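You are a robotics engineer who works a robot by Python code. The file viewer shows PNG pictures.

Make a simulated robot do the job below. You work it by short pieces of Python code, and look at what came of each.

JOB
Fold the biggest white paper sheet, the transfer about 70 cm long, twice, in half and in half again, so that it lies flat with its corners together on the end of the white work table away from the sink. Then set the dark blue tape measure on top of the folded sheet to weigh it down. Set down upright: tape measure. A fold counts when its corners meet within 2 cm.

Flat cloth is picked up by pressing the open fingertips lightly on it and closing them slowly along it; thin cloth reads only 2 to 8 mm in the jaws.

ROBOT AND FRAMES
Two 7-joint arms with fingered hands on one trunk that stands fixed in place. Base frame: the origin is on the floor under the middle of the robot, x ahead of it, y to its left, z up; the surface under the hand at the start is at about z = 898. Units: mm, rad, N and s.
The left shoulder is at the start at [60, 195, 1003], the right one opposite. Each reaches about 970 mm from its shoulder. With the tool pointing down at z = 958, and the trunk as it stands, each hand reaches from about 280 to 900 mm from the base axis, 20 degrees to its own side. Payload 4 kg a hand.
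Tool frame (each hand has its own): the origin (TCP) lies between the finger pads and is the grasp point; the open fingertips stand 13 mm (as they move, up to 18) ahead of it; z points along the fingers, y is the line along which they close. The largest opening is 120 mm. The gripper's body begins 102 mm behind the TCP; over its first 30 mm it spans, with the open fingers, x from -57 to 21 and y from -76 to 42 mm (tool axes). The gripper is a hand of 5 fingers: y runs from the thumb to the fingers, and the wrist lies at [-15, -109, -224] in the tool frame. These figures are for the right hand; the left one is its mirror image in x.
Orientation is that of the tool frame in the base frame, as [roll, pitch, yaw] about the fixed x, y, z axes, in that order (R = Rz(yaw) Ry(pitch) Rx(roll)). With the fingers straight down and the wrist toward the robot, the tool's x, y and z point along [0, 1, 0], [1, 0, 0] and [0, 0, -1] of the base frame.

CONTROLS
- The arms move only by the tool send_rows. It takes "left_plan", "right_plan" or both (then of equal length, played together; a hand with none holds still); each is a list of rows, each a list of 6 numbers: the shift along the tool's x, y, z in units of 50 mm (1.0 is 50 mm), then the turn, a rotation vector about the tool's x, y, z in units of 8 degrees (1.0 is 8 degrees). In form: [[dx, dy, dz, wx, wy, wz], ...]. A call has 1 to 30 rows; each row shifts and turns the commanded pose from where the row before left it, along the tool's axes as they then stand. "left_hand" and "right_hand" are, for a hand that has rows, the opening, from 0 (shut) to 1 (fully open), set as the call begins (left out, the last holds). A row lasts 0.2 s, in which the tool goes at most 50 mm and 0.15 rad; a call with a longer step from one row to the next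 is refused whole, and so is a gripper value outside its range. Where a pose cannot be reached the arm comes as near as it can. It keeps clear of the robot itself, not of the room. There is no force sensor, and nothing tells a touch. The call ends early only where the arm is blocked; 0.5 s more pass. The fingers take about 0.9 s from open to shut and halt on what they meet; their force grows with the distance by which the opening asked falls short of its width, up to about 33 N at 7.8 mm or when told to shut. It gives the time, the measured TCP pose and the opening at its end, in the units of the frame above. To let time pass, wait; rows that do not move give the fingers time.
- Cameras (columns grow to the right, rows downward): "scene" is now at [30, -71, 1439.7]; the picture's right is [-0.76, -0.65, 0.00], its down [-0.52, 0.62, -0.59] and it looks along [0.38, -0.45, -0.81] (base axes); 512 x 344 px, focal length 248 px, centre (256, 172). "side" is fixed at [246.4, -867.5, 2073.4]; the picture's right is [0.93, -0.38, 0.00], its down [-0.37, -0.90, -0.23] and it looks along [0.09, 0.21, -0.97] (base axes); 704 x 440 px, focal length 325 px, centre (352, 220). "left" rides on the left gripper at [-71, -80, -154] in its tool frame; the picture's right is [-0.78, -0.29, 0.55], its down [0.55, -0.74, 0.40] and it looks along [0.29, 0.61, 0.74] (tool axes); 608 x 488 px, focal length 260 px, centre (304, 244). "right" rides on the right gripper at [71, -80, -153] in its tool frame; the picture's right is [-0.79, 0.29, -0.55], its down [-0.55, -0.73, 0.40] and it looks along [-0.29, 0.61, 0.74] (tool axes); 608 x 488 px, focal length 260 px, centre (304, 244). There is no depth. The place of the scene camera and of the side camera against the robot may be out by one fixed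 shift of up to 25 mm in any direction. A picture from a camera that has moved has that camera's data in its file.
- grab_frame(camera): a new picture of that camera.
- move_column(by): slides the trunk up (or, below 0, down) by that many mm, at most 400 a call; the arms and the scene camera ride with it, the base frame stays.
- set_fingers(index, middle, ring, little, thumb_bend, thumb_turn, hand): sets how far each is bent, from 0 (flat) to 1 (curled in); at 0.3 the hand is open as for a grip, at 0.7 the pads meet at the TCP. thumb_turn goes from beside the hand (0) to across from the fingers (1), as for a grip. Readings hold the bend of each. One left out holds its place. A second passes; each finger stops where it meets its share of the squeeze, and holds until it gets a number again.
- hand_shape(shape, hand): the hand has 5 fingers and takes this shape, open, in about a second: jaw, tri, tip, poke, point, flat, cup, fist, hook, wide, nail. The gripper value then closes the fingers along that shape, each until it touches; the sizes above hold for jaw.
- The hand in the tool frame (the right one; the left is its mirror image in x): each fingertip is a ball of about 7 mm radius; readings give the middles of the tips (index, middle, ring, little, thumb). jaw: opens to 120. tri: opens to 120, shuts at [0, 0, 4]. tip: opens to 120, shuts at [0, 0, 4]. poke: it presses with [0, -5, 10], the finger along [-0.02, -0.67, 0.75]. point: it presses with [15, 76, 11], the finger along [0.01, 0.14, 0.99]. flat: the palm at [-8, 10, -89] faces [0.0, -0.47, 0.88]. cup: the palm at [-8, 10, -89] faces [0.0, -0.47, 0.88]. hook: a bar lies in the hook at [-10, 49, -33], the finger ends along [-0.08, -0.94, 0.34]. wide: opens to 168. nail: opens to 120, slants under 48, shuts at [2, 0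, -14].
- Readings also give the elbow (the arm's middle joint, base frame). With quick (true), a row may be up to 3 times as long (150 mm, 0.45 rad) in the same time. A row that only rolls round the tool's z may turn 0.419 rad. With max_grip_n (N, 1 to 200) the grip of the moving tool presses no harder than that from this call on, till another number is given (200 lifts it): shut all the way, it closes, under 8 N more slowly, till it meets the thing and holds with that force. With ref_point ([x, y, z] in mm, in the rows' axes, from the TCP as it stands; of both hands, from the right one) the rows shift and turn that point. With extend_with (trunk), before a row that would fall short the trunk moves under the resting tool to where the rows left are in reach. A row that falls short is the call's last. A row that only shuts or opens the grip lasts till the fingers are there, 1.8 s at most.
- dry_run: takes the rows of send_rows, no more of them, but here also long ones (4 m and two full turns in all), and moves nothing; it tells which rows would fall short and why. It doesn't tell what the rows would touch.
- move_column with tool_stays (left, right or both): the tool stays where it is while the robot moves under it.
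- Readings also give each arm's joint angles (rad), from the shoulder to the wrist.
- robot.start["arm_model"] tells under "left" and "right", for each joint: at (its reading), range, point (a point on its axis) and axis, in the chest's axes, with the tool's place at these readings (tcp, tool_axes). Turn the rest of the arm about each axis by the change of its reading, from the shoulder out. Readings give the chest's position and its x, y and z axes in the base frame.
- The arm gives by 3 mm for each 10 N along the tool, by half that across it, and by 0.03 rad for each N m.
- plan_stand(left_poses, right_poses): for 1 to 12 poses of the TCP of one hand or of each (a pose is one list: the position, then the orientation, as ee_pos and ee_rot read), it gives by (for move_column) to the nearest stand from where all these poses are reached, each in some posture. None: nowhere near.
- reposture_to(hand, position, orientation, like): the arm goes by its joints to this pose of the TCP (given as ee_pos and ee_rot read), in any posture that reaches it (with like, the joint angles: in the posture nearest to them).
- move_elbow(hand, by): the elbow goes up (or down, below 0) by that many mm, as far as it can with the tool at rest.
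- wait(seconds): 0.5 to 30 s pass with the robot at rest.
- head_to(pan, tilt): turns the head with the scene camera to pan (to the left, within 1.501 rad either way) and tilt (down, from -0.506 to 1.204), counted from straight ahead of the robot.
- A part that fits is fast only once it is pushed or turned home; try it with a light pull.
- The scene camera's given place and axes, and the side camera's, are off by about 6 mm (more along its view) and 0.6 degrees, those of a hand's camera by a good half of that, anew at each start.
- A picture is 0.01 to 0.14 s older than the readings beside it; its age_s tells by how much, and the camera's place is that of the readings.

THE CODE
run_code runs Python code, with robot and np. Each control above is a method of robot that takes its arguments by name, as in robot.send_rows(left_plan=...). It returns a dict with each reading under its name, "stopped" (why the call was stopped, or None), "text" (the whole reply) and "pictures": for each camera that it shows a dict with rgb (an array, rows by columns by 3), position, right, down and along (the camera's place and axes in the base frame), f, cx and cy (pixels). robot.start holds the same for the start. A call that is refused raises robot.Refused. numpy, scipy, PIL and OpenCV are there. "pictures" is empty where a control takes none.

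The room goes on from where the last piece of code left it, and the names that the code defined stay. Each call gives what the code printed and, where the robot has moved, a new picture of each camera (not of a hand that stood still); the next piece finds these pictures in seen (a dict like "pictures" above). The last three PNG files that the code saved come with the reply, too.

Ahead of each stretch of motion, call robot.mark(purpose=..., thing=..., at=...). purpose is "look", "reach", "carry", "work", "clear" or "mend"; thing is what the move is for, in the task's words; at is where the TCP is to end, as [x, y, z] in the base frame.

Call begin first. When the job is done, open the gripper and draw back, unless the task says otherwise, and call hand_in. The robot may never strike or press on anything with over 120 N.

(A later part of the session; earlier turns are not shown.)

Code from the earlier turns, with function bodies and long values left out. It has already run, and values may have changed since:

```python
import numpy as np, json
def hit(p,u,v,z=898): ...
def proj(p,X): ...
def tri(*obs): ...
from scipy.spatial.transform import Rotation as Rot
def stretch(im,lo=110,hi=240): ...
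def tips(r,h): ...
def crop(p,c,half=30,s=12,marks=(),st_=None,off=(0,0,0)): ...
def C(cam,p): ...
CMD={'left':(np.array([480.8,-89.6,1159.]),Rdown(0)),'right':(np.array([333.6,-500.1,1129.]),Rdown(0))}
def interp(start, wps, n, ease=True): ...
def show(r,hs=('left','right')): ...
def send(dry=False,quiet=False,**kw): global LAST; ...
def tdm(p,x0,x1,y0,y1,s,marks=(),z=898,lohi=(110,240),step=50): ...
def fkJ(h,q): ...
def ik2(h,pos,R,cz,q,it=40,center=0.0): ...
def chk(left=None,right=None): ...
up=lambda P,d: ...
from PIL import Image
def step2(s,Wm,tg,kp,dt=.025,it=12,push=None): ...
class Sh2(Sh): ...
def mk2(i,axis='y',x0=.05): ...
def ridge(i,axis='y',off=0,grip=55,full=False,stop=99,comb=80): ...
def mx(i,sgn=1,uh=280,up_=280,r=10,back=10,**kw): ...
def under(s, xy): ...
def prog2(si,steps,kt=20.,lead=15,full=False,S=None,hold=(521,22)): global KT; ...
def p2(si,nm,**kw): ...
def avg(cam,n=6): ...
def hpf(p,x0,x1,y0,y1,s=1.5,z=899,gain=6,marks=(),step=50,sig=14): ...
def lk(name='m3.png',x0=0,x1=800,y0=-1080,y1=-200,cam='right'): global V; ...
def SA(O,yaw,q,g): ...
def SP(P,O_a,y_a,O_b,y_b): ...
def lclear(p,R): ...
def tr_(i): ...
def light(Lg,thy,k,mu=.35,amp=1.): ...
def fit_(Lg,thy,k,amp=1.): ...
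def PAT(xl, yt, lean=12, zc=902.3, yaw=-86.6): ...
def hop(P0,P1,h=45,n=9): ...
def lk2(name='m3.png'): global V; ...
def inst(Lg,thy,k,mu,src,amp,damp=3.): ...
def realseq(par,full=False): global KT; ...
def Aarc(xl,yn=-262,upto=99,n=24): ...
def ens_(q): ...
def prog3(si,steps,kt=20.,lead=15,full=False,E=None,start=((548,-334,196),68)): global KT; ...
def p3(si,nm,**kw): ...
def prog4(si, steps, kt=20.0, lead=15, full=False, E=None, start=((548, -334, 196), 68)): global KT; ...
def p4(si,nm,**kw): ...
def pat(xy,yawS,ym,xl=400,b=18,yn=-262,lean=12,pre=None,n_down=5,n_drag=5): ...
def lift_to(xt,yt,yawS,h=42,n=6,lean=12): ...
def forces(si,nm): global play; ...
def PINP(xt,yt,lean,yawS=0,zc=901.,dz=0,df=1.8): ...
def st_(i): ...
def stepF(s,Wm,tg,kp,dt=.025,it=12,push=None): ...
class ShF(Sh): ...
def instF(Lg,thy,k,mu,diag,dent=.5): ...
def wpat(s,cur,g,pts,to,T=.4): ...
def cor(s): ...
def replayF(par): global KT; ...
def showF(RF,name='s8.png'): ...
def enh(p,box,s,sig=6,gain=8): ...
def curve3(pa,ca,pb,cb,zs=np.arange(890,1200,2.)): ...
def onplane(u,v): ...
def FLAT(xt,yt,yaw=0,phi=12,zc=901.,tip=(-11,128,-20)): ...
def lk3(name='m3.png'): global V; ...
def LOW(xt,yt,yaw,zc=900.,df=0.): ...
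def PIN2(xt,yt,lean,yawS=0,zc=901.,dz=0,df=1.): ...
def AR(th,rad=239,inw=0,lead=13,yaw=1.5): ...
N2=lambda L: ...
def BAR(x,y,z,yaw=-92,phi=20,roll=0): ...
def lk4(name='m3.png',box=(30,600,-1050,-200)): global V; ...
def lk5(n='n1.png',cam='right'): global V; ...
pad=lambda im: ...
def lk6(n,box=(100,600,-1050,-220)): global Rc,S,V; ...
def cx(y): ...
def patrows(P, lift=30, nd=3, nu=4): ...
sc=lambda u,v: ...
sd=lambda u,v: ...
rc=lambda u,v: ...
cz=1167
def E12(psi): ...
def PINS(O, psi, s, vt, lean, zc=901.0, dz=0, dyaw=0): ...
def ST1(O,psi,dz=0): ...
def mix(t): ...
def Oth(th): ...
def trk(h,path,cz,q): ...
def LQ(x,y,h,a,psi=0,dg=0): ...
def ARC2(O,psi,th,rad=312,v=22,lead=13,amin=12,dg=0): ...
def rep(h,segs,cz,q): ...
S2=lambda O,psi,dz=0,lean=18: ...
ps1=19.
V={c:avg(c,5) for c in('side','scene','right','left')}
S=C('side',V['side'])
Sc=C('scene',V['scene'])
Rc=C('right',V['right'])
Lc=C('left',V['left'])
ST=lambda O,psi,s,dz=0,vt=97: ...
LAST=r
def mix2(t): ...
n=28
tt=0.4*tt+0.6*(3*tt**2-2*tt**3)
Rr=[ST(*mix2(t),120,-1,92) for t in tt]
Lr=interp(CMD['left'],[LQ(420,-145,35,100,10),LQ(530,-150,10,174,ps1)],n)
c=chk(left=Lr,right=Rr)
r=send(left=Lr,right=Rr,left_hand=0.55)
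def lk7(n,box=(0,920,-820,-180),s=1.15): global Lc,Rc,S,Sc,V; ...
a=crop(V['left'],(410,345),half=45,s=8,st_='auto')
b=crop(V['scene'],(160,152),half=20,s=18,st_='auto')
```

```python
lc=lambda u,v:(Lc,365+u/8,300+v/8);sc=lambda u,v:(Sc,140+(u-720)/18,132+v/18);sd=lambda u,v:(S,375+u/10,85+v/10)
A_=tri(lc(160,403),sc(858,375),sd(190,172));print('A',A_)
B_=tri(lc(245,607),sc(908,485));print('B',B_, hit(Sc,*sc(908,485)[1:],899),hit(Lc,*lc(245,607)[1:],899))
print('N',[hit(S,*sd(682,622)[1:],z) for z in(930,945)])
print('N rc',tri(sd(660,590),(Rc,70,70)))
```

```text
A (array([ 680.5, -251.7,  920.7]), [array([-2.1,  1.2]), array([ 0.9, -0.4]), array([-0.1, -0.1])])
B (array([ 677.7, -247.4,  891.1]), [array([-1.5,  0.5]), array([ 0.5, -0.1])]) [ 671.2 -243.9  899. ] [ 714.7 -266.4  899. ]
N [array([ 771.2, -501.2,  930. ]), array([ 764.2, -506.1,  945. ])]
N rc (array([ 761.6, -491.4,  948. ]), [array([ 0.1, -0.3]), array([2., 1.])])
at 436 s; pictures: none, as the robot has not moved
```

```python
ps2=20.7;e1,e2=E12(ps2);Ac=np.array([680,-240.]);Pp=Ac-30*e1+30*e2;print(Pp)
G0=LQ(*Pp,3,175,19);zt=G0[1][:,2]
Lr=interp(CMD['left'],[(G0[0]-zt*75+[0,8,8],G0[1]),(G0[0]+[0,0,5],G0[1])],9)
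p,R=CMD['right'];Rr=[(p+[0,10*min(1,(i+1)/3),0],R) for i in range(9)]
c=chk(left=Lr,right=Rr);print(c,lclear(*G0))
if c.startswith('every'):
    robot.mark(purpose='reach',thing='white paper sheet, both near corners',at=[float(v) for v in Lr[-1][0]])
    r=send(left=Lr,right=Rr,left_hand=0.8);print(tips(r,'left'),r['left_joint angles'])
    V={c:avg(c,2) for c in('scene','left','side')}
    a=crop(V['left'],(330,310),half=90,s=4,st_=(10,230));b=crop(V['scene'],(152,158),half=30,s=12,st_=(20,230))
    Image.fromarray(np.hstack([a,b])).save('n44.png')
```

```text
[ 662.5 -278.7]
every row is in reach 42
t 438.3 stopped None chest 1167.9
left [ 657.7 -275.8  909.6] err [-0.9  0.  -0.2] rot [-0.  -0.1 -0.1] w 95.5 elbow [363.5, 140.9, 990.2]
right [ 538.3 -488.3  901.1] err [-0.7 -2.1  5. ] rot [-0.2  0.4 -0.1] w 146.9 elbow [316.7, -244.7, 1407.0]
[[ 657.6 -280.5  964.6]
 [ 619.6 -234.9  901.1]
 [ 621.5 -215.8  898.1]
 [ 623.6 -200.9  897.5]
 [ 664.6 -276.5  854.4]] [0.115, 2.047, 0.763, 0.791, 1.682, 1.335, 2.824]
at 438 s; pictures: scene, right, left, side, n44.png
```

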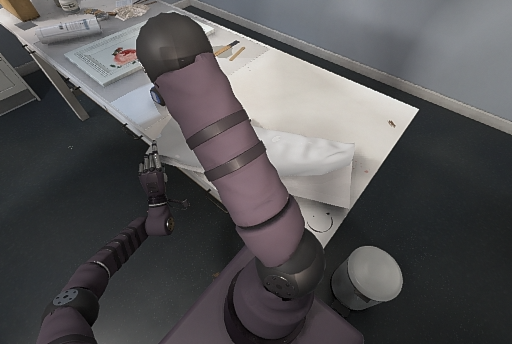

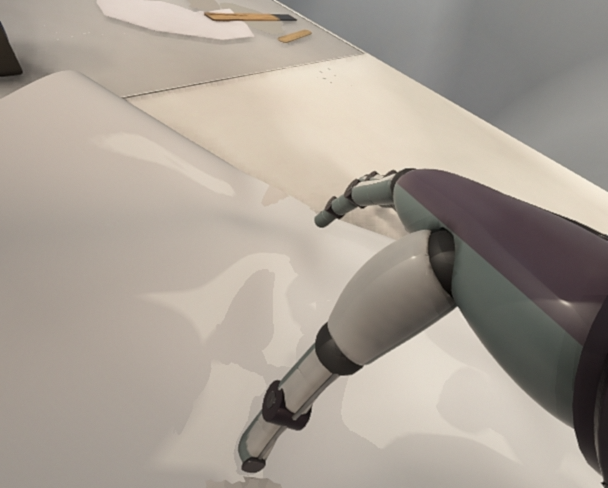

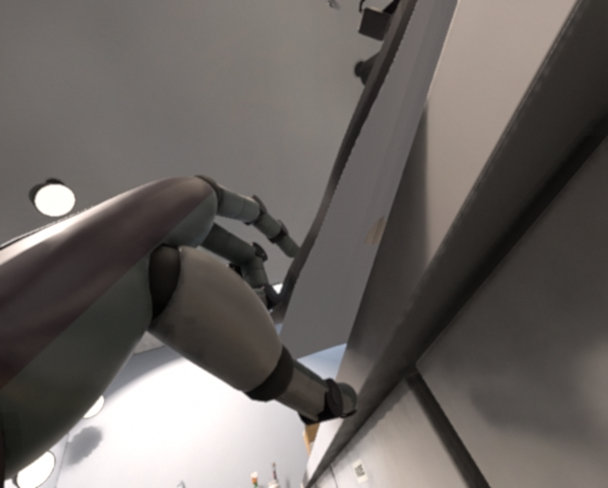

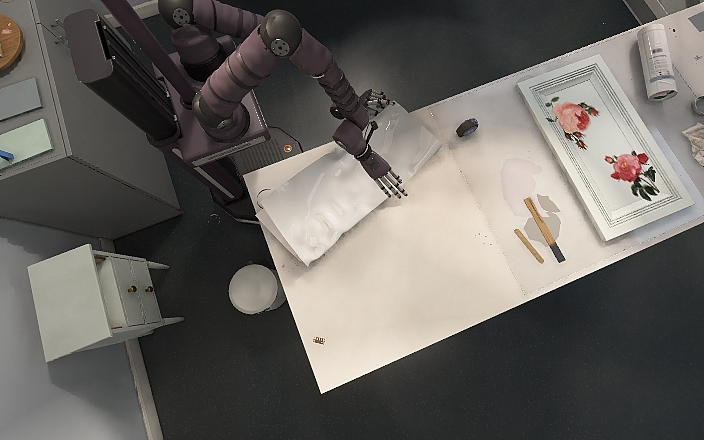

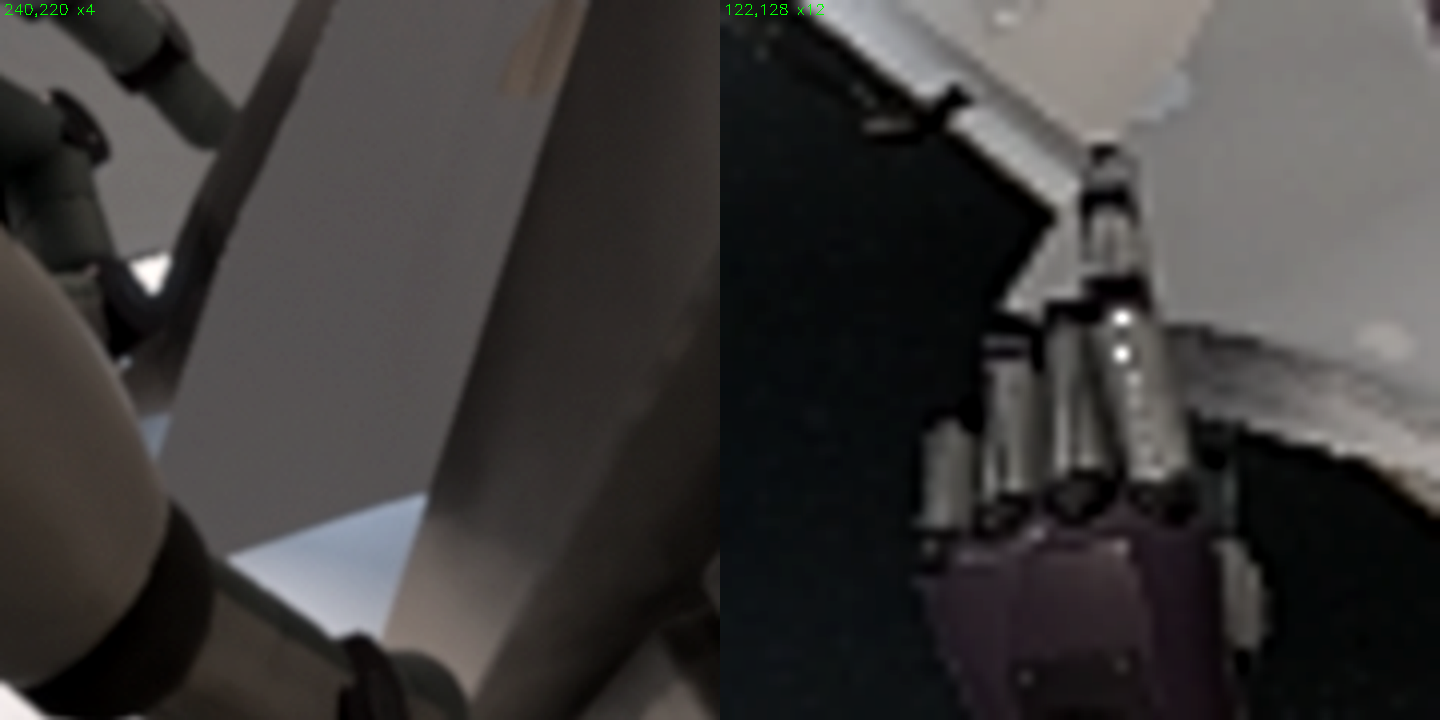

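```python
robot.mark(purpose='reach',thing='white paper sheet, both near corners',at=[float(v) for v in CMD['left'][0]])
r=send(left=[CMD['left']],left_hand=0,max_grip_n=8);print(r['left_width'],r['left_bend'],r['left_fingertips'])
if r['left_width']>3:
    r=send(left=[CMD['left']]*3,left_hand=0);print(r['left_width'],r['left_bend'],r['left_fingertips'])
V={c:avg(c,2) for c in('scene','left','side')}
a=crop(V['left'],(320,300),half=90,s=4,st_=(10,200));b=crop(V['side'],(400,115),half=30,s=12,st_=(20,230))
Image.fromarray(np.hstack([a,b])).save('n45.png')
```

```text
t 443.5 stopped None chest 1165.3
left [ 657.4 -275.9  909.5] err [-1.2 -0.1 -0.3] rot [ 0.  -0.1 -0.1] w 0.0 elbow [363.5, 140.9, 990.2]
0.0 [0.7, 0.93, 0.95, 0.96, 0.69, 1.0] [[-0.2, 2.2, 5.7], [8.0, -6.4, -55.6], [24.8, -9.5, -64.3], [37.1, -10.9, -73.4], [0.1, -12.8, 5.2]]
at 444 s; pictures: scene, left, side, n45.png
```

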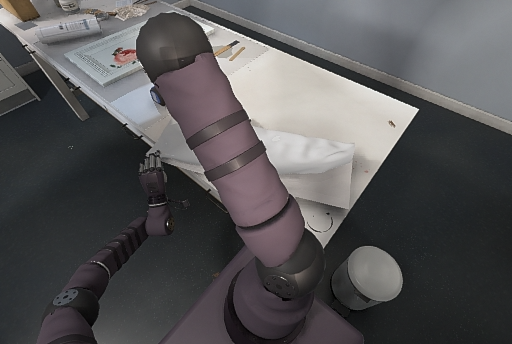

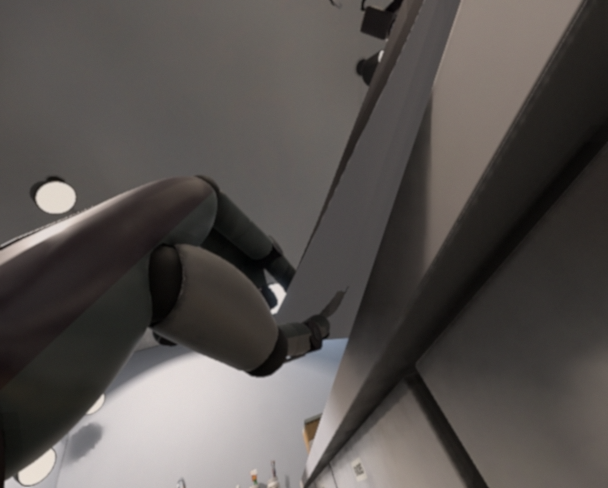

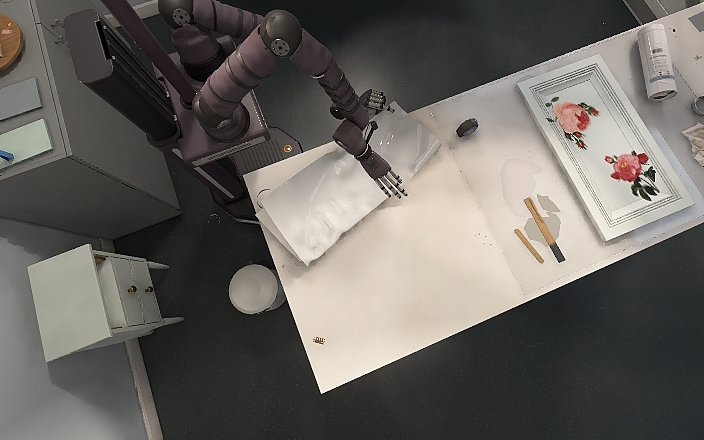

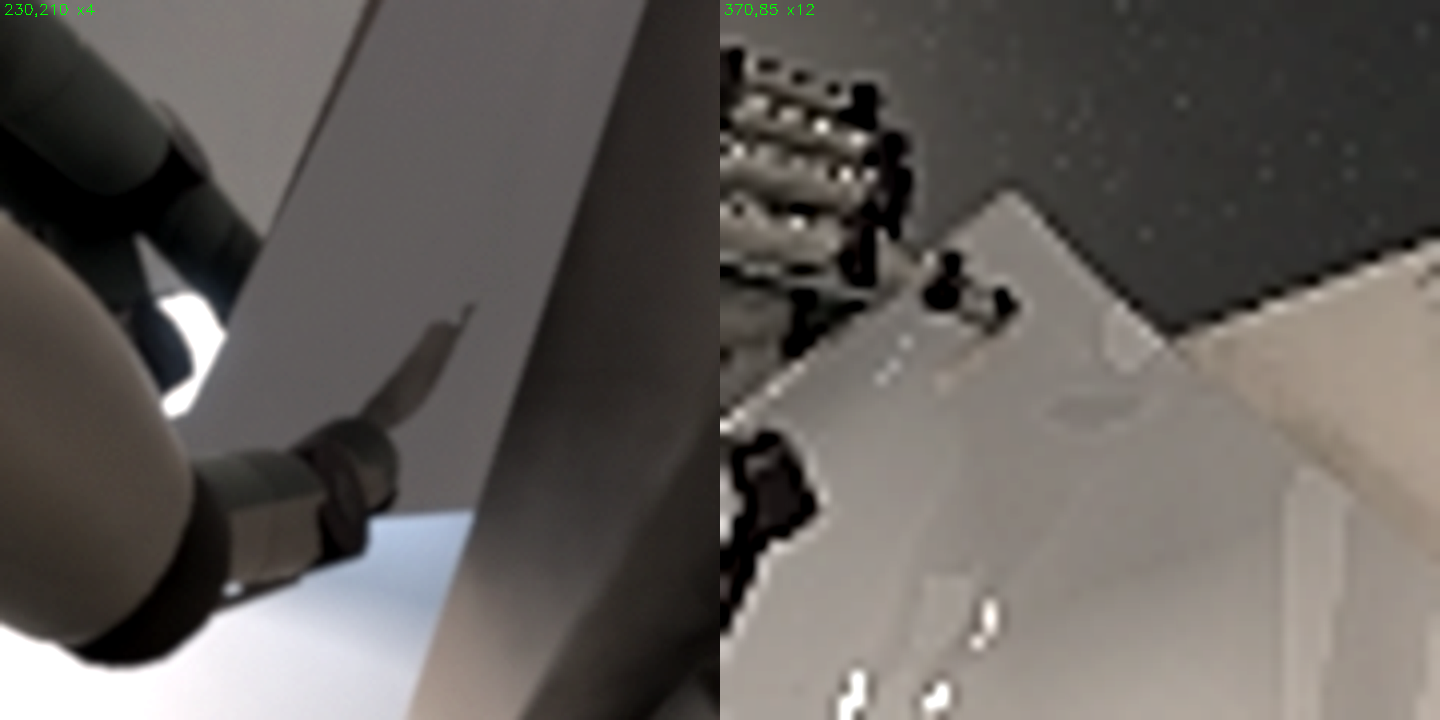

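```python
O2=np.array([358,-360.]);ps2=20.6
cur=CMD['right'];e1,e2=E12(ps2)
t=tips(LAST,'right');print('now s,v',[( round((q[:2]-O2)@e1),round((q[:2]-O2)@e2)) for q in t[[0,4]]])
Rr=[]
for s in(200,275):
    q=ST(O2,ps2,s,-2,96);q0=ST(O2,ps2,s-4,35,88)
    Rr+=interp(cur,[up(cur,35),((cur[0]+q0[0])/2+[0,0,35],q[1]),q0,q],7);cur=q
Rr.append(Rr[-1])
c=chk(right=Rr);print(c,np.round([np.linalg.norm(b[0]-a[0]) for a,b in zip([CMD['right']]+Rr,Rr)]))
if c.startswith('every'):
    robot.mark(purpose='work',thing='white paper sheet, first crease',at=[float(v) for v in Rr[-1][0]])
    r=send(right=Rr);print(tips(r,'right'),r['right_joint angles'])
    lk7('n46.png')
```

```text
now s,v [(129, 260), (127, 96)]
every row is in reach [18. 18. 27. 29. 25. 19. 18. 18. 19. 27. 29. 25. 19. 18.  0.]
t 447.7 stopped None chest 1168.0
right [ 681.2 -431.   900.6] err [2.2 1.6 5.5] rot [-0.4  0.4 -0.2] w 143.9 elbow [380.4, -107.7, 1298.9]
[[ 713.4 -495.2  904.5]
 [ 710.9 -555.8  924. ]
 [ 685.8 -555.   920.7]
 [ 652.  -540.4  925.8]
 [ 650.6 -350.4  904.7]] [-0.475, 1.265, -1.168, 1.548, 0.913, 0.159, 0.55]
at 448 s; pictures: scene, right, side, n46.png
```

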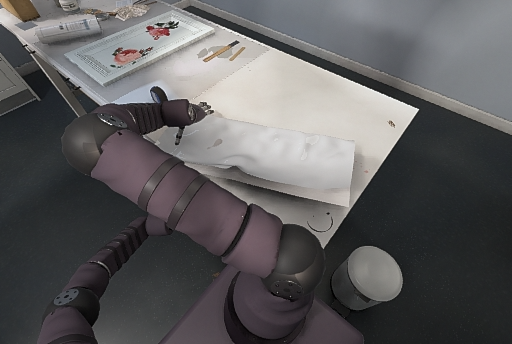

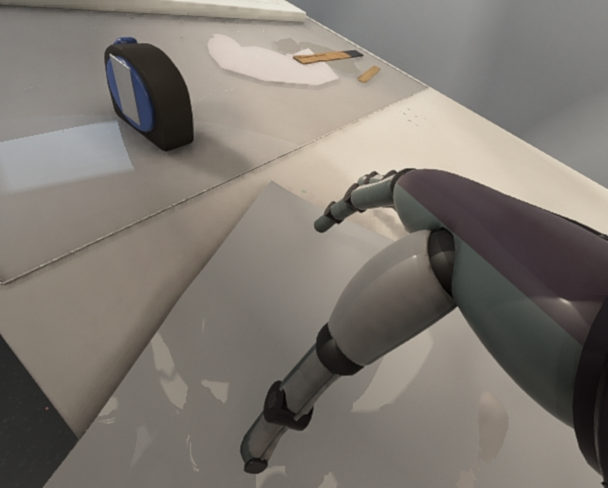

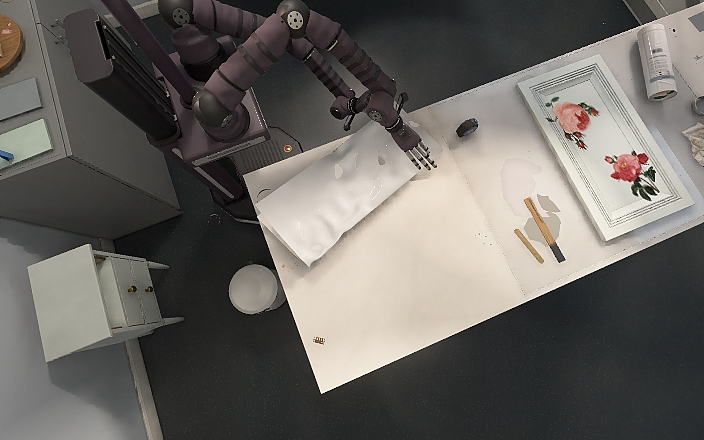

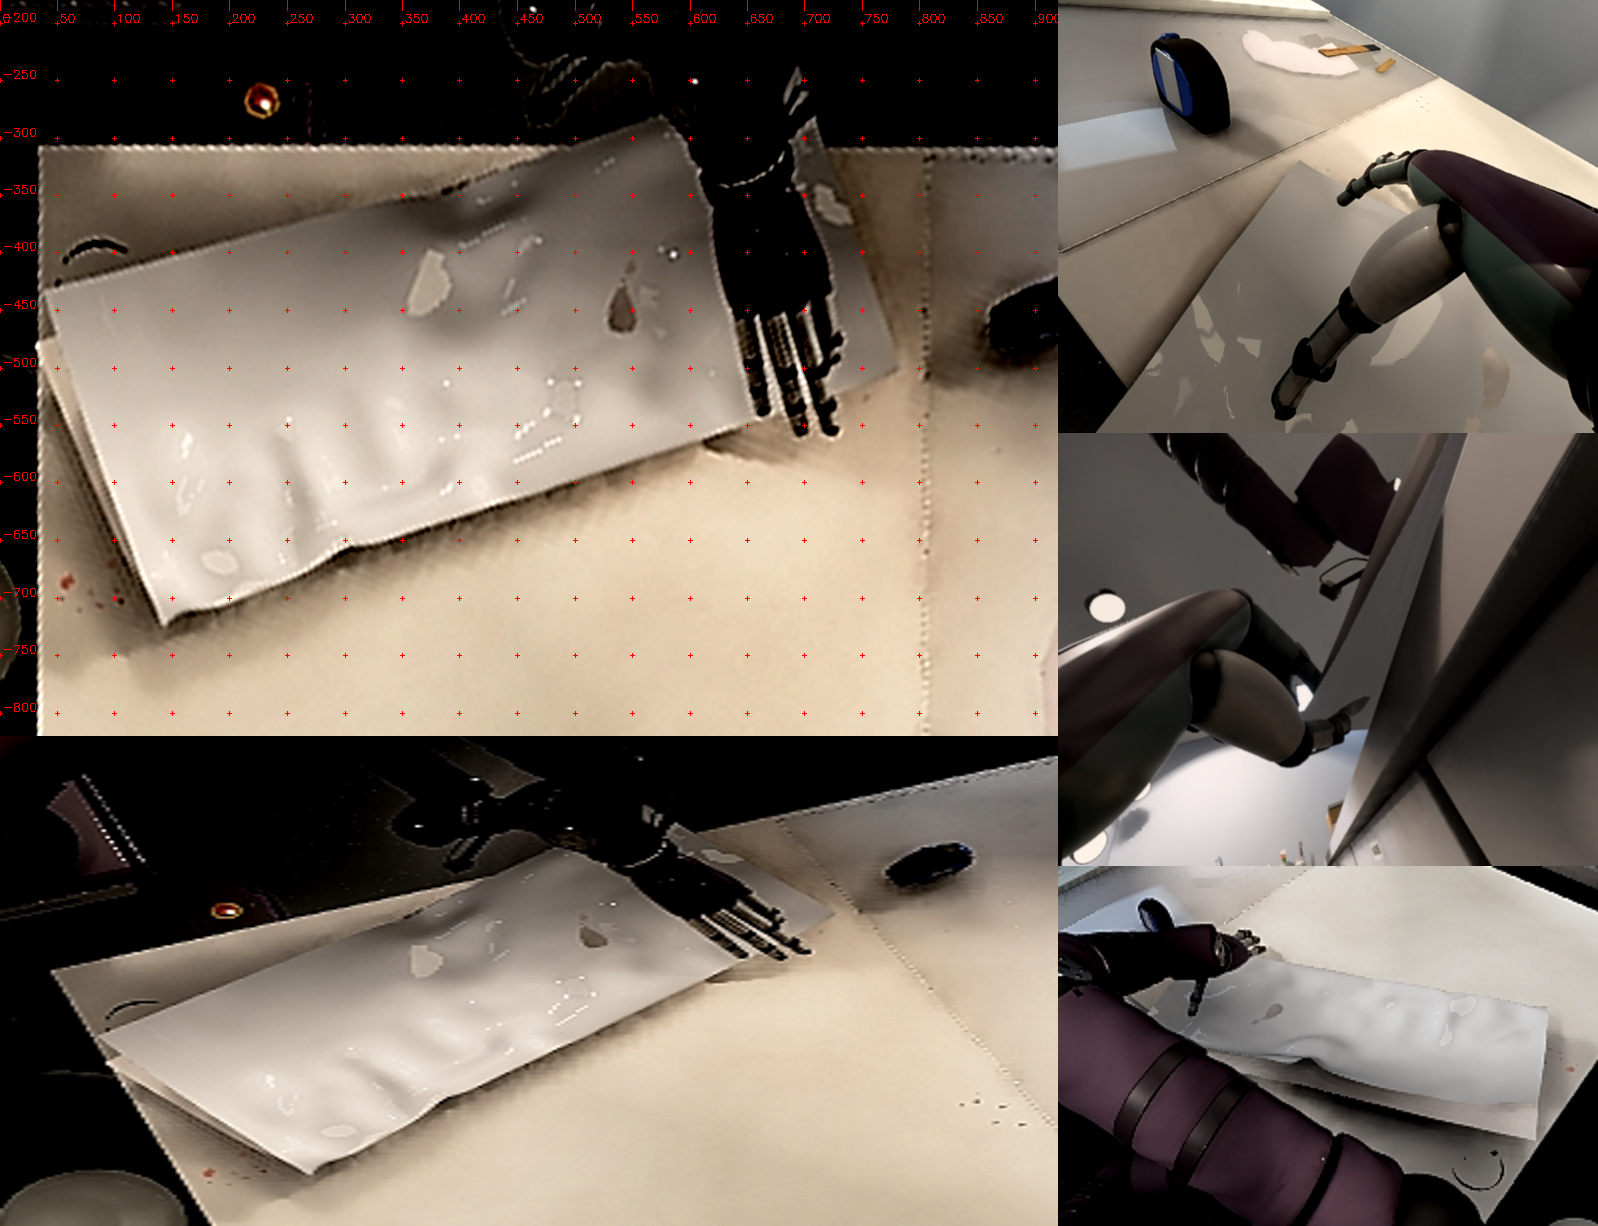

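```python
TP1=Rc;TS1=S;TC1=Sc
print(robot.start['pictures'].keys())
S0=C('side',robot.start['pictures']['side'])
Image.fromarray(tdm(S0,0,920,-1150,-250,1.3,z=899,step=50,lohi=(130,245))).save('n47.png')
```

```text
dict_keys(['scene', 'right', 'left', 'side'])
at 448 s; pictures: n47.png
```

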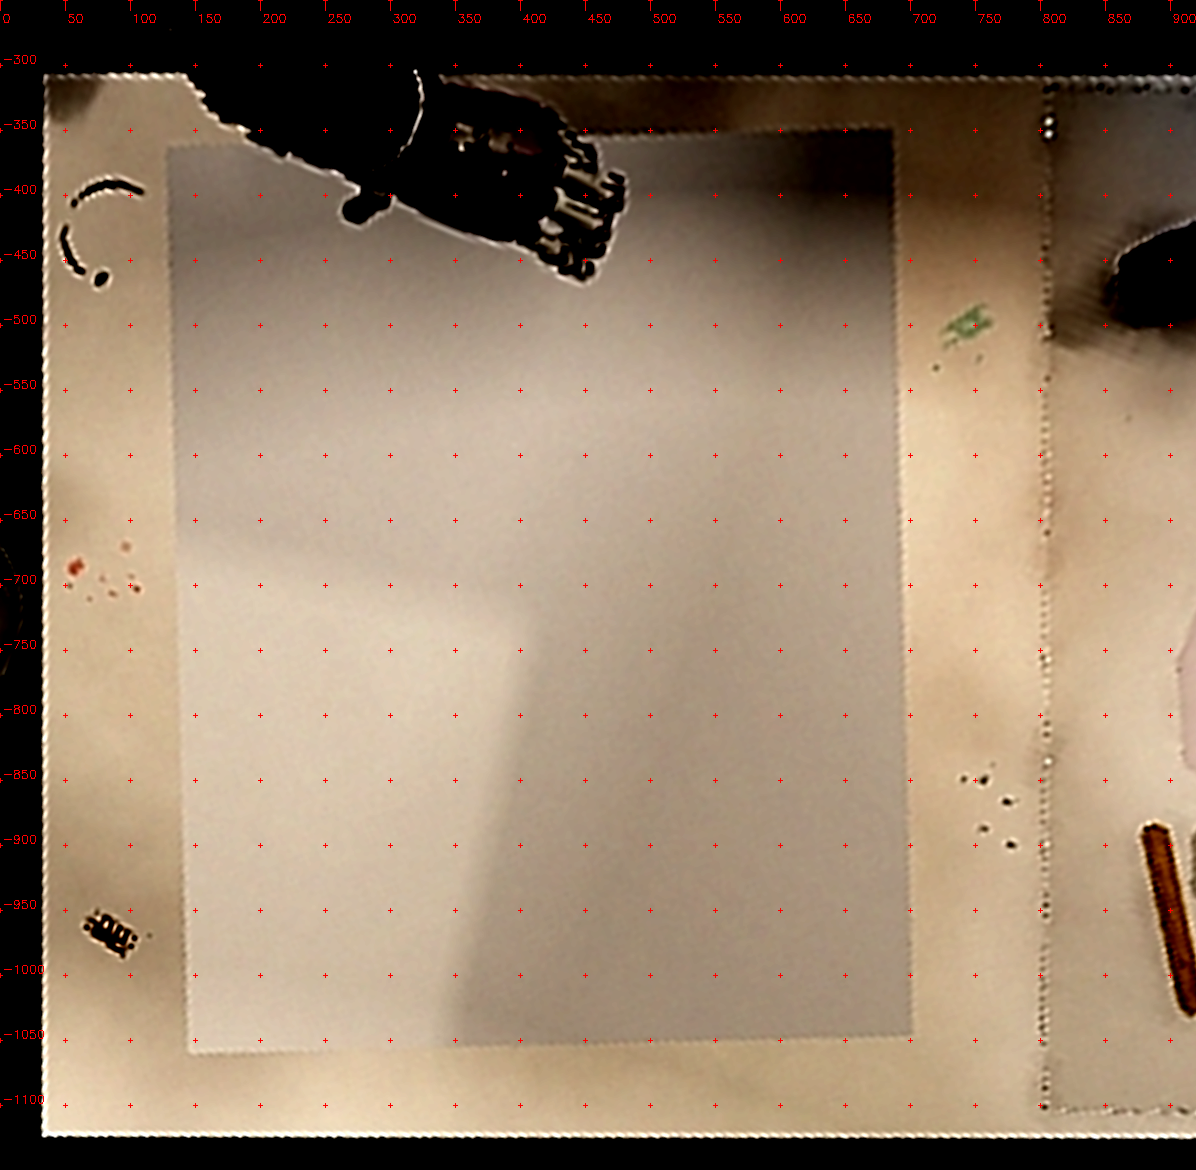

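```python
O2=np.array([355.5,-361.]);ps2=20.7;e1,e2=E12(ps2)
S2=lambda O,psi,dz=0,lean=18,vt=78:PINS(O,psi,-8,vt,lean,901.,dz)
tgt=S2(O2,ps2,90)
qR=np.array(LAST['right_joint angles'])
lift=interp(CMD['right'],[up(ST(O2,ps2,272,0,96),40),up(ST(O2,ps2,230,0,92),130)],4)
qs=trk('right',lift,cz,qR)[-1][1]
def ik3(h,pos,R,cz,q): return ik2(h,pos,R,cz,q,60,0.0)
FT=np.array(LAST['right_fingertips'])
for q0 in([0.9,.4,.3,2.25,.6,-.65,-.3],[1.4,.5,.8,2.25,.7,-.8,-.6],[1.8,.75,1.25,2.2,.85,-.9,-.9]):
    e,qe,pts=ik3('right',*tgt,cz,q0);print('e',round(e,2),np.round(qe,2).tolist(),'elbow',np.round(pts[3]),'j5',np.round(pts[4]),'wrist',np.round(pts[5]))
    out=[]
    for t in np.linspace(0,1,7):
        T,Rt,pts,J=fkJ('right',qs+(qe-qs)*t);T=T+[0.7,-1.4,cz];out.append((np.round(T).tolist(),round((T+FT@Rt.T)[:,2].min())))
    print(out)
```

```text
e 0.07 [0.88, 0.06, 0.2, 2.23, 1.11, -0.33, -0.72] elbow [ 102. -351. 1483.] j5 [ 189. -400. 1417.] wrist [ 286. -435. 1190.]
[([633.0, -445.0, 1027.0], 1030), ([571.0, -468.0, 937.0], 929), ([524.0, -470.0, 893.0], 877), ([492.0, -470.0, 887.0], 868), ([468.0, -479.0, 908.0], 894), ([441.0, -496.0, 945.0], 939), ([406.0, -516.0, 987.0], 990)]
e 0.08 [1.5, 0.08, 0.84, 2.22, 1.14, -0.36, -0.79] elbow [  91. -362. 1478.] j5 [ 180. -409. 1414.] wrist [ 286. -435. 1190.]
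[([633.0, -445.0, 1027.0], 1030), ([556.0, -461.0, 898.0], 884), ([506.0, -448.0, 845.0], 817), ([484.0, -446.0, 852.0], 817), ([470.0, -465.0, 894.0], 866), ([445.0, -494.0, 946.0], 938), ([406.0, -516.0, 987.0], 990)]
e 0.01 [2.11, 0.36, 1.54, 2.22, 1.21, -0.59, -1.06] elbow [  29. -426. 1435.] j5 [ 131. -459. 1383.] wrist [ 286. -435. 1190.]
[([633.0, -445.0, 1027.0], 1030), ([538.0, -446.0, 845.0], 827), ([482.0, -406.0, 775.0], 736), ([474.0, -392.0, 789.0], 742), ([475.0, -425.0, 850.0], 813), ([453.0, -477.0, 926.0], 913), ([406.0, -516.0, 987.0], 990)]
at 448 s; pictures: none, as the robot has not moved
```

```python
tgt=S2(O2,ps2,105)
Rr=interp(CMD['right'],[up(ST(O2,ps2,270,0,96),35),up(ST(O2,ps2,170,0,90),95),tgt],11)
c=chk(right=Rr);print(c,np.round([np.linalg.norm(b[0]-a[0]) for a,b in zip([CMD['right']]+Rr,Rr)]))
if c.startswith('every'):
    robot.mark(purpose='reach',thing='white paper sheet, midline for the second fold',at=[float(v) for v in S2(O2,ps2)[0]])
    r=send(right=Rr);print(r['right_joint angles'])
    lk7('n48.png')
```

```text
every row is in reach [21. 23. 29. 39. 40. 36. 36. 35. 32. 27. 20.]
t 451.2 stopped None chest 1166.5
right [ 404.8 -517.  1001.8] err [-0.8 -0.8 -0.3] rot [0.1 0.2 0.1] w 144.0 elbow [164.9, -267.9, 1497.6]
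[-0.75, 0.288, -1.45, 2.292, 0.63, -0.188, -0.01]
at 452 s; pictures: scene, right, side, n48.png
```

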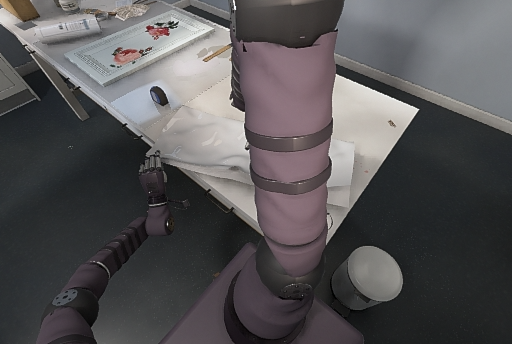

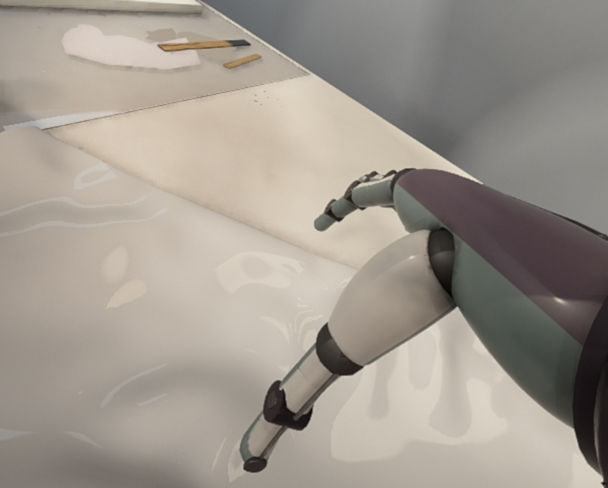

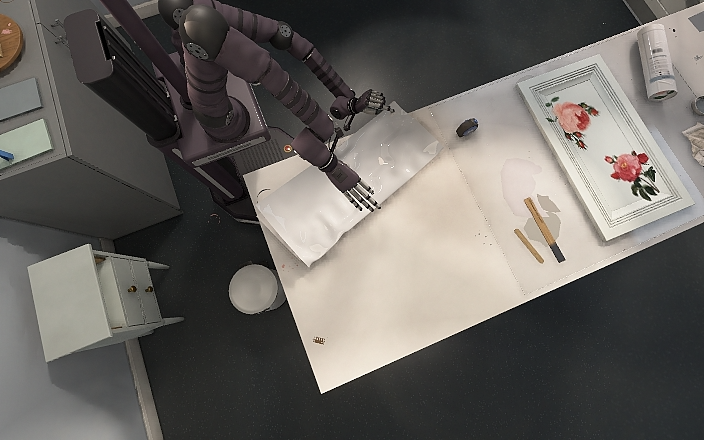

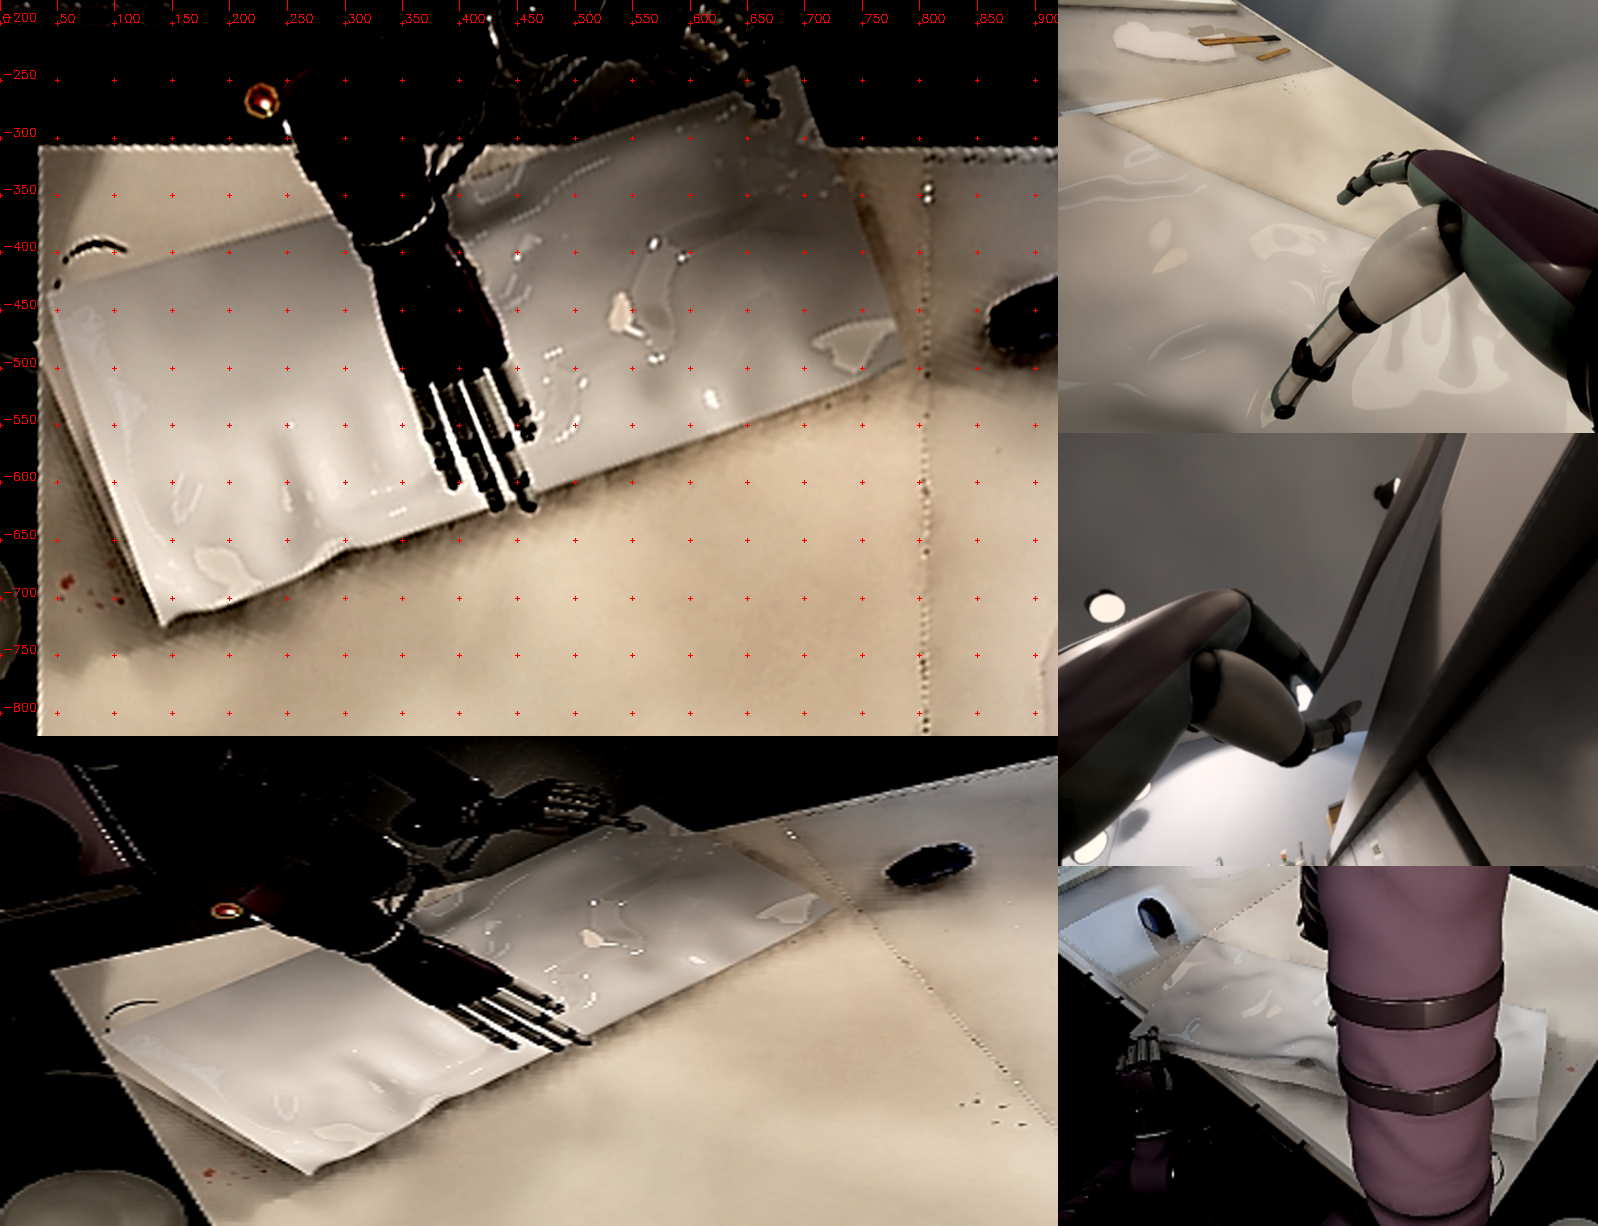

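```python
V={c:avg(c,6) for c in('side','scene')};S=C('side',V['side']);Sc=C('scene',V['scene'])
tl=tips(LAST,'left');tr=tips(LAST,'right');print(tl[0],tr[:4])
def cr(cam,pc,X,marks,half=12,s=15): return crop(pc,proj(pc,X),half=half,s=s,marks=marks,st_='auto')
row1=[cr('side',S,X,[X]+m) for X,m in(([682,-242,908],[tl[0]]),([780,-502,915],[]),([36,-482,910],[]),(tr[1],[tr[2],tr[3]]))]
row2=[cr('scene',Sc,X,[X]+m) for X,m in(([682,-242,908],[tl[0]]),([780,-502,915],[]),([36,-482,910],[]),([146,-727,920],[]))]
Image.fromarray(np.vstack([np.hstack(row1),np.hstack(row2)])).save('n49.png')
```

```text
[ 662.4 -280.7  910. ] [[ 436.6 -583.  1004.3]
 [ 434.6 -642.1 1023.8]
 [ 409.6 -641.2 1020.7]
 [ 375.7 -626.6 1026.2]]
at 452 s; pictures: n49.png
```

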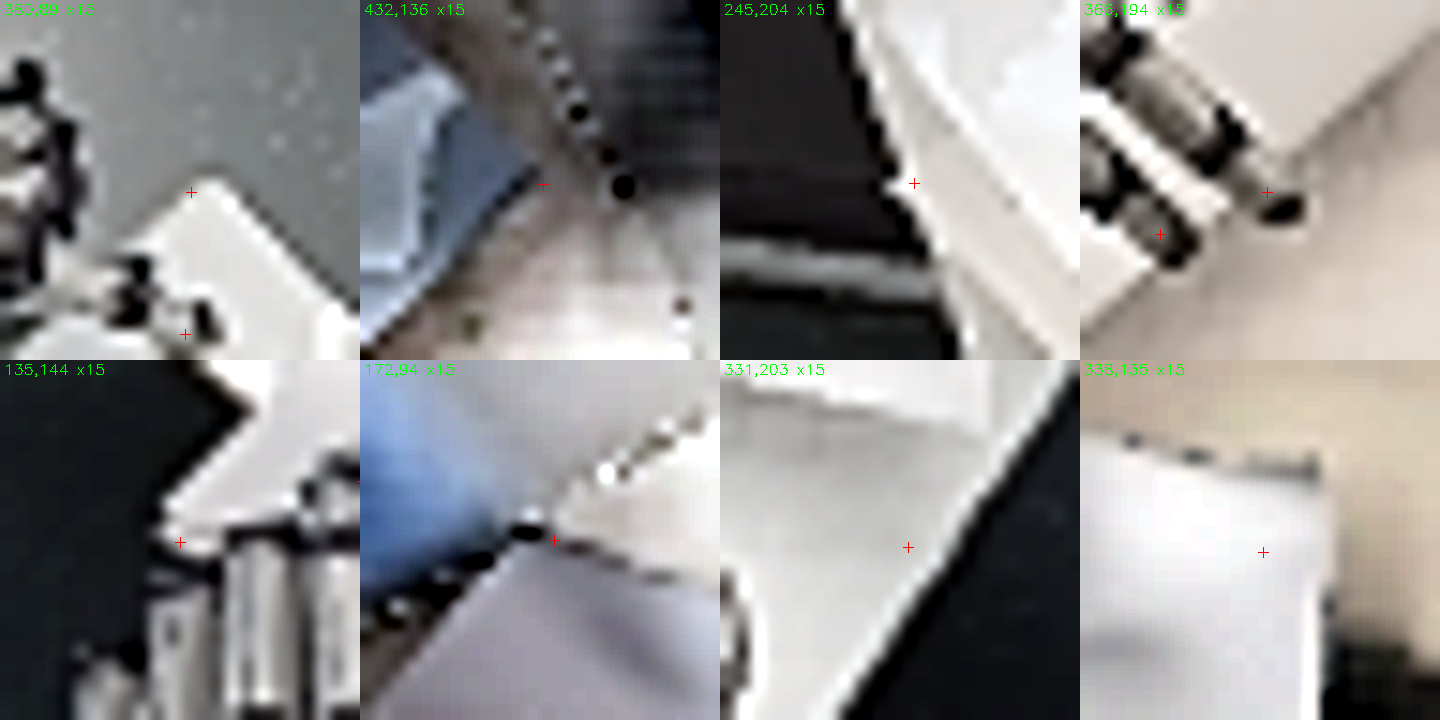

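```python
A_=tri((S,380+213/15,89+173/15),(Sc,135+157/15,144+(512-360)/15));print('A',A_)
N_=tri((S,432+(538-360)/15,136+170/15),(Sc,172+(522-360)/15,94+(532-360)/15));print('N',N_)
C_=hit(S,245+(880-720)/15,204+187/15,905);print('C',C_, hit(S,245+(880-720)/15,204+187/15,930))
print(np.linalg.norm(A_[0]-C_),np.degrees(np.arctan2(*(A_[0]-C_)[1::-1])))
print(np.linalg.norm(A_[0]-N_[0]),np.degrees(np.arctan2(*(N_[0]-A_[0])[1::-1])))
```

```text
A (array([ 687. , -242.5,  915. ]), [array([ 0. , -0.1]), array([0.1, 0. ])])
N (array([ 781.6, -497. ,  918.5]), [array([ 0.5, -0.7]), array([0.7, 0.3])])
C [  27.  -477.9  905. ] [  31.6 -486.3  930. ]
700.81808178542 19.628626815756732
271.54912759650637 -69.61157300500946
at 452 s; pictures: none, as the robot has not moved
```

```python
O2=np.array([358.5,-361.]);ps2=20.7;e1,e2=E12(ps2)
qs=np.array(LAST['right_joint angles'])
def selfmotion(h,pose,cz,q,jidx,target,n=40):
    q=np.array(q,float)
    for k in range(n):
        T,Rt,pts,J=fkJ(h,q);N=np.eye(7)-np.linalg.pinv(J)@J;d=N[:,jidx]
        st=np.clip(target-q[jidx],-.06,.06)
        if abs(st)<1e-3: break
        dq=d/d[jidx]*st;q=q+dq/max(1,np.abs(dq).max()/.15);e,q,pts=ik2(h,*pose,cz,q,20,0)
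    return q,pts
for dz in(70,105):
  for q0 in([-1.1,-0.5,-1.8,2.25,0.9,-0.7,-0.8],[-1.25,-0.75,-1.8,2.25,0.95,-0.9,-1.0],[-1.35,-1.0,-1.75,2.25,1.0,-1.1,-1.2]):
    tgt=S2(O2,ps2,dz);e,qe,pts=ik2('right',*tgt,cz,q0,60,0);print(dz,'e',round(e,2),np.round(qe,2).tolist(),'elbow',np.round(pts[3]))
    out=[]
    for t in np.linspace(0,1,6):
        T,Rt,pts,J=fkJ('right',qs+(qe-qs)*t);T=T+[0.7,-1.4,cz];out.append((np.round(T).astype(int).tolist(),round((T+FT@Rt.T)[:,2].min())))
    print('    ',out)
```

```text
70 e 0.17 [-1.19, -0.36, -1.76, 2.22, 1.12, -0.61, -0.95] elbow [  45. -434. 1428.]
     [([404, -516, 1004], 1007), ([415, -525, 1020], 1019), ([419, -533, 1025], 1021), ([418, -536, 1017], 1013), ([415, -531, 997], 996), ([409, -516, 967], 970)]
70 e 0.0 [-1.1, -0.55, -1.6, 2.22, 1.13, -0.76, -1.1] elbow [   9. -469. 1387.]
     [([404, -516, 1004], 1007), ([419, -526, 1021], 1019), ([424, -536, 1027], 1021), ([423, -540, 1019], 1013), ([417, -535, 998], 995), ([409, -516, 967], 970)]
70 e 0.0 [-1.07, -0.81, -1.47, 2.22, 1.09, -0.97, -1.27] elbow [ -28. -505. 1316.]
     [([404, -516, 1004], 1007), ([425, -528, 1025], 1021), ([432, -540, 1034], 1025), ([429, -546, 1027], 1016), ([420, -540, 1003], 997), ([409, -516, 967], 970)]
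105 e 0.03 [-1.01, -0.15, -1.64, 2.2, 1.3, -0.42, -1.01] elbow [  62. -377. 1472.]
     [([404, -516, 1004], 1007), ([410, -521, 1013], 1015), ([412, -525, 1018], 1017), ([413, -526, 1017], 1017), ([411, -523, 1012], 1013), ([409, -516, 1002], 1005)]
105 e 0.01 [-0.96, -0.44, -1.47, 2.2, 1.28, -0.67, -1.19] elbow [   6. -439. 1419.]
     [([404, -516, 1004], 1007), ([417, -523, 1018], 1017), ([423, -529, 1025], 1021), ([422, -532, 1025], 1020), ([417, -529, 1016], 1015), ([409, -516, 1002], 1005)]
105 e 0.03 [-1.0, -0.75, -1.37, 2.21, 1.22, -0.95, -1.34] elbow [ -35. -490. 1339.]
     [([404, -516, 1004], 1007), ([427, -524, 1025], 1021), ([436, -534, 1038], 1028), ([433, -540, 1038], 1028), ([423, -535, 1025], 1019), ([409, -516, 1002], 1005)]
at 452 s; pictures: none, as the robot has not moved
```

```python
tgt=S2(O2,ps2,70)
robot.mark(purpose='reach',thing='white paper sheet, midline for the second fold',at=[float(v) for v in S2(O2,ps2)[0]])
try:
    r=robot.reposture_to(hand='right',position=[float(v) for v in tgt[0]],orientation=[float(v) for v in Rot.from_matrix(tgt[1]).as_euler('xyz')],like=[-1.07,-0.81,-1.47,2.22,1.09,-0.97,-1.27])
    LAST=r;CMD['right']=tgt;show(r,['right']);print(r['right_joint angles'])
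    Rr=interp(CMD['right'],[S2(O2,ps2,25,vt=80),S2(O2,ps2,-1.5,vt=80)],6)
    c=chk(right=Rr);print(c)
    if c.startswith('every'):
        r=send(right=Rr);t=tips(r,'right');print(t,r['right_joint angles']);print('s,v',[( round((q[:2]-O2)@e1,1),round((q[:2]-O2)@e2)) for q in t[[0,4]]])
        lk7('n50.png')
except robot.Refused as ex: print(ex)
```

```text
t 455.0 stopped None chest 1166.0
right [ 408.1 -515.8  967. ] err [-0.5  0.4 -0.1] rot [ 0.2  0.1 -0.1] w 144.0 elbow [-21.2, -494.8, 1336.3]
[-1.058, -0.735, -1.489, 2.229, 1.119, -0.901, -1.232]
every row is in reach
t 456.7 stopped None chest 1168.3
right [ 409.6 -517.5  901. ] err [0.3 0.6 5.4] rot [-0.3  0.4 -0.3] w 144.8 elbow [-8.4, -524.0, 1284.4]
[[ 443.1 -582.4  904.8]
 [ 439.8 -642.3  924.1]
 [ 414.8 -641.5  920.8]
 [ 380.8 -627.   925.9]
 [ 378.7 -437.1  905.3]] [-1.189, -0.88, -1.682, 2.232, 0.866, -0.962, -1.122]
s,v [(np.float64(0.9), 237), (np.float64(-8.0), 78)]
at 458 s; pictures: scene, right, side, n50.png
```

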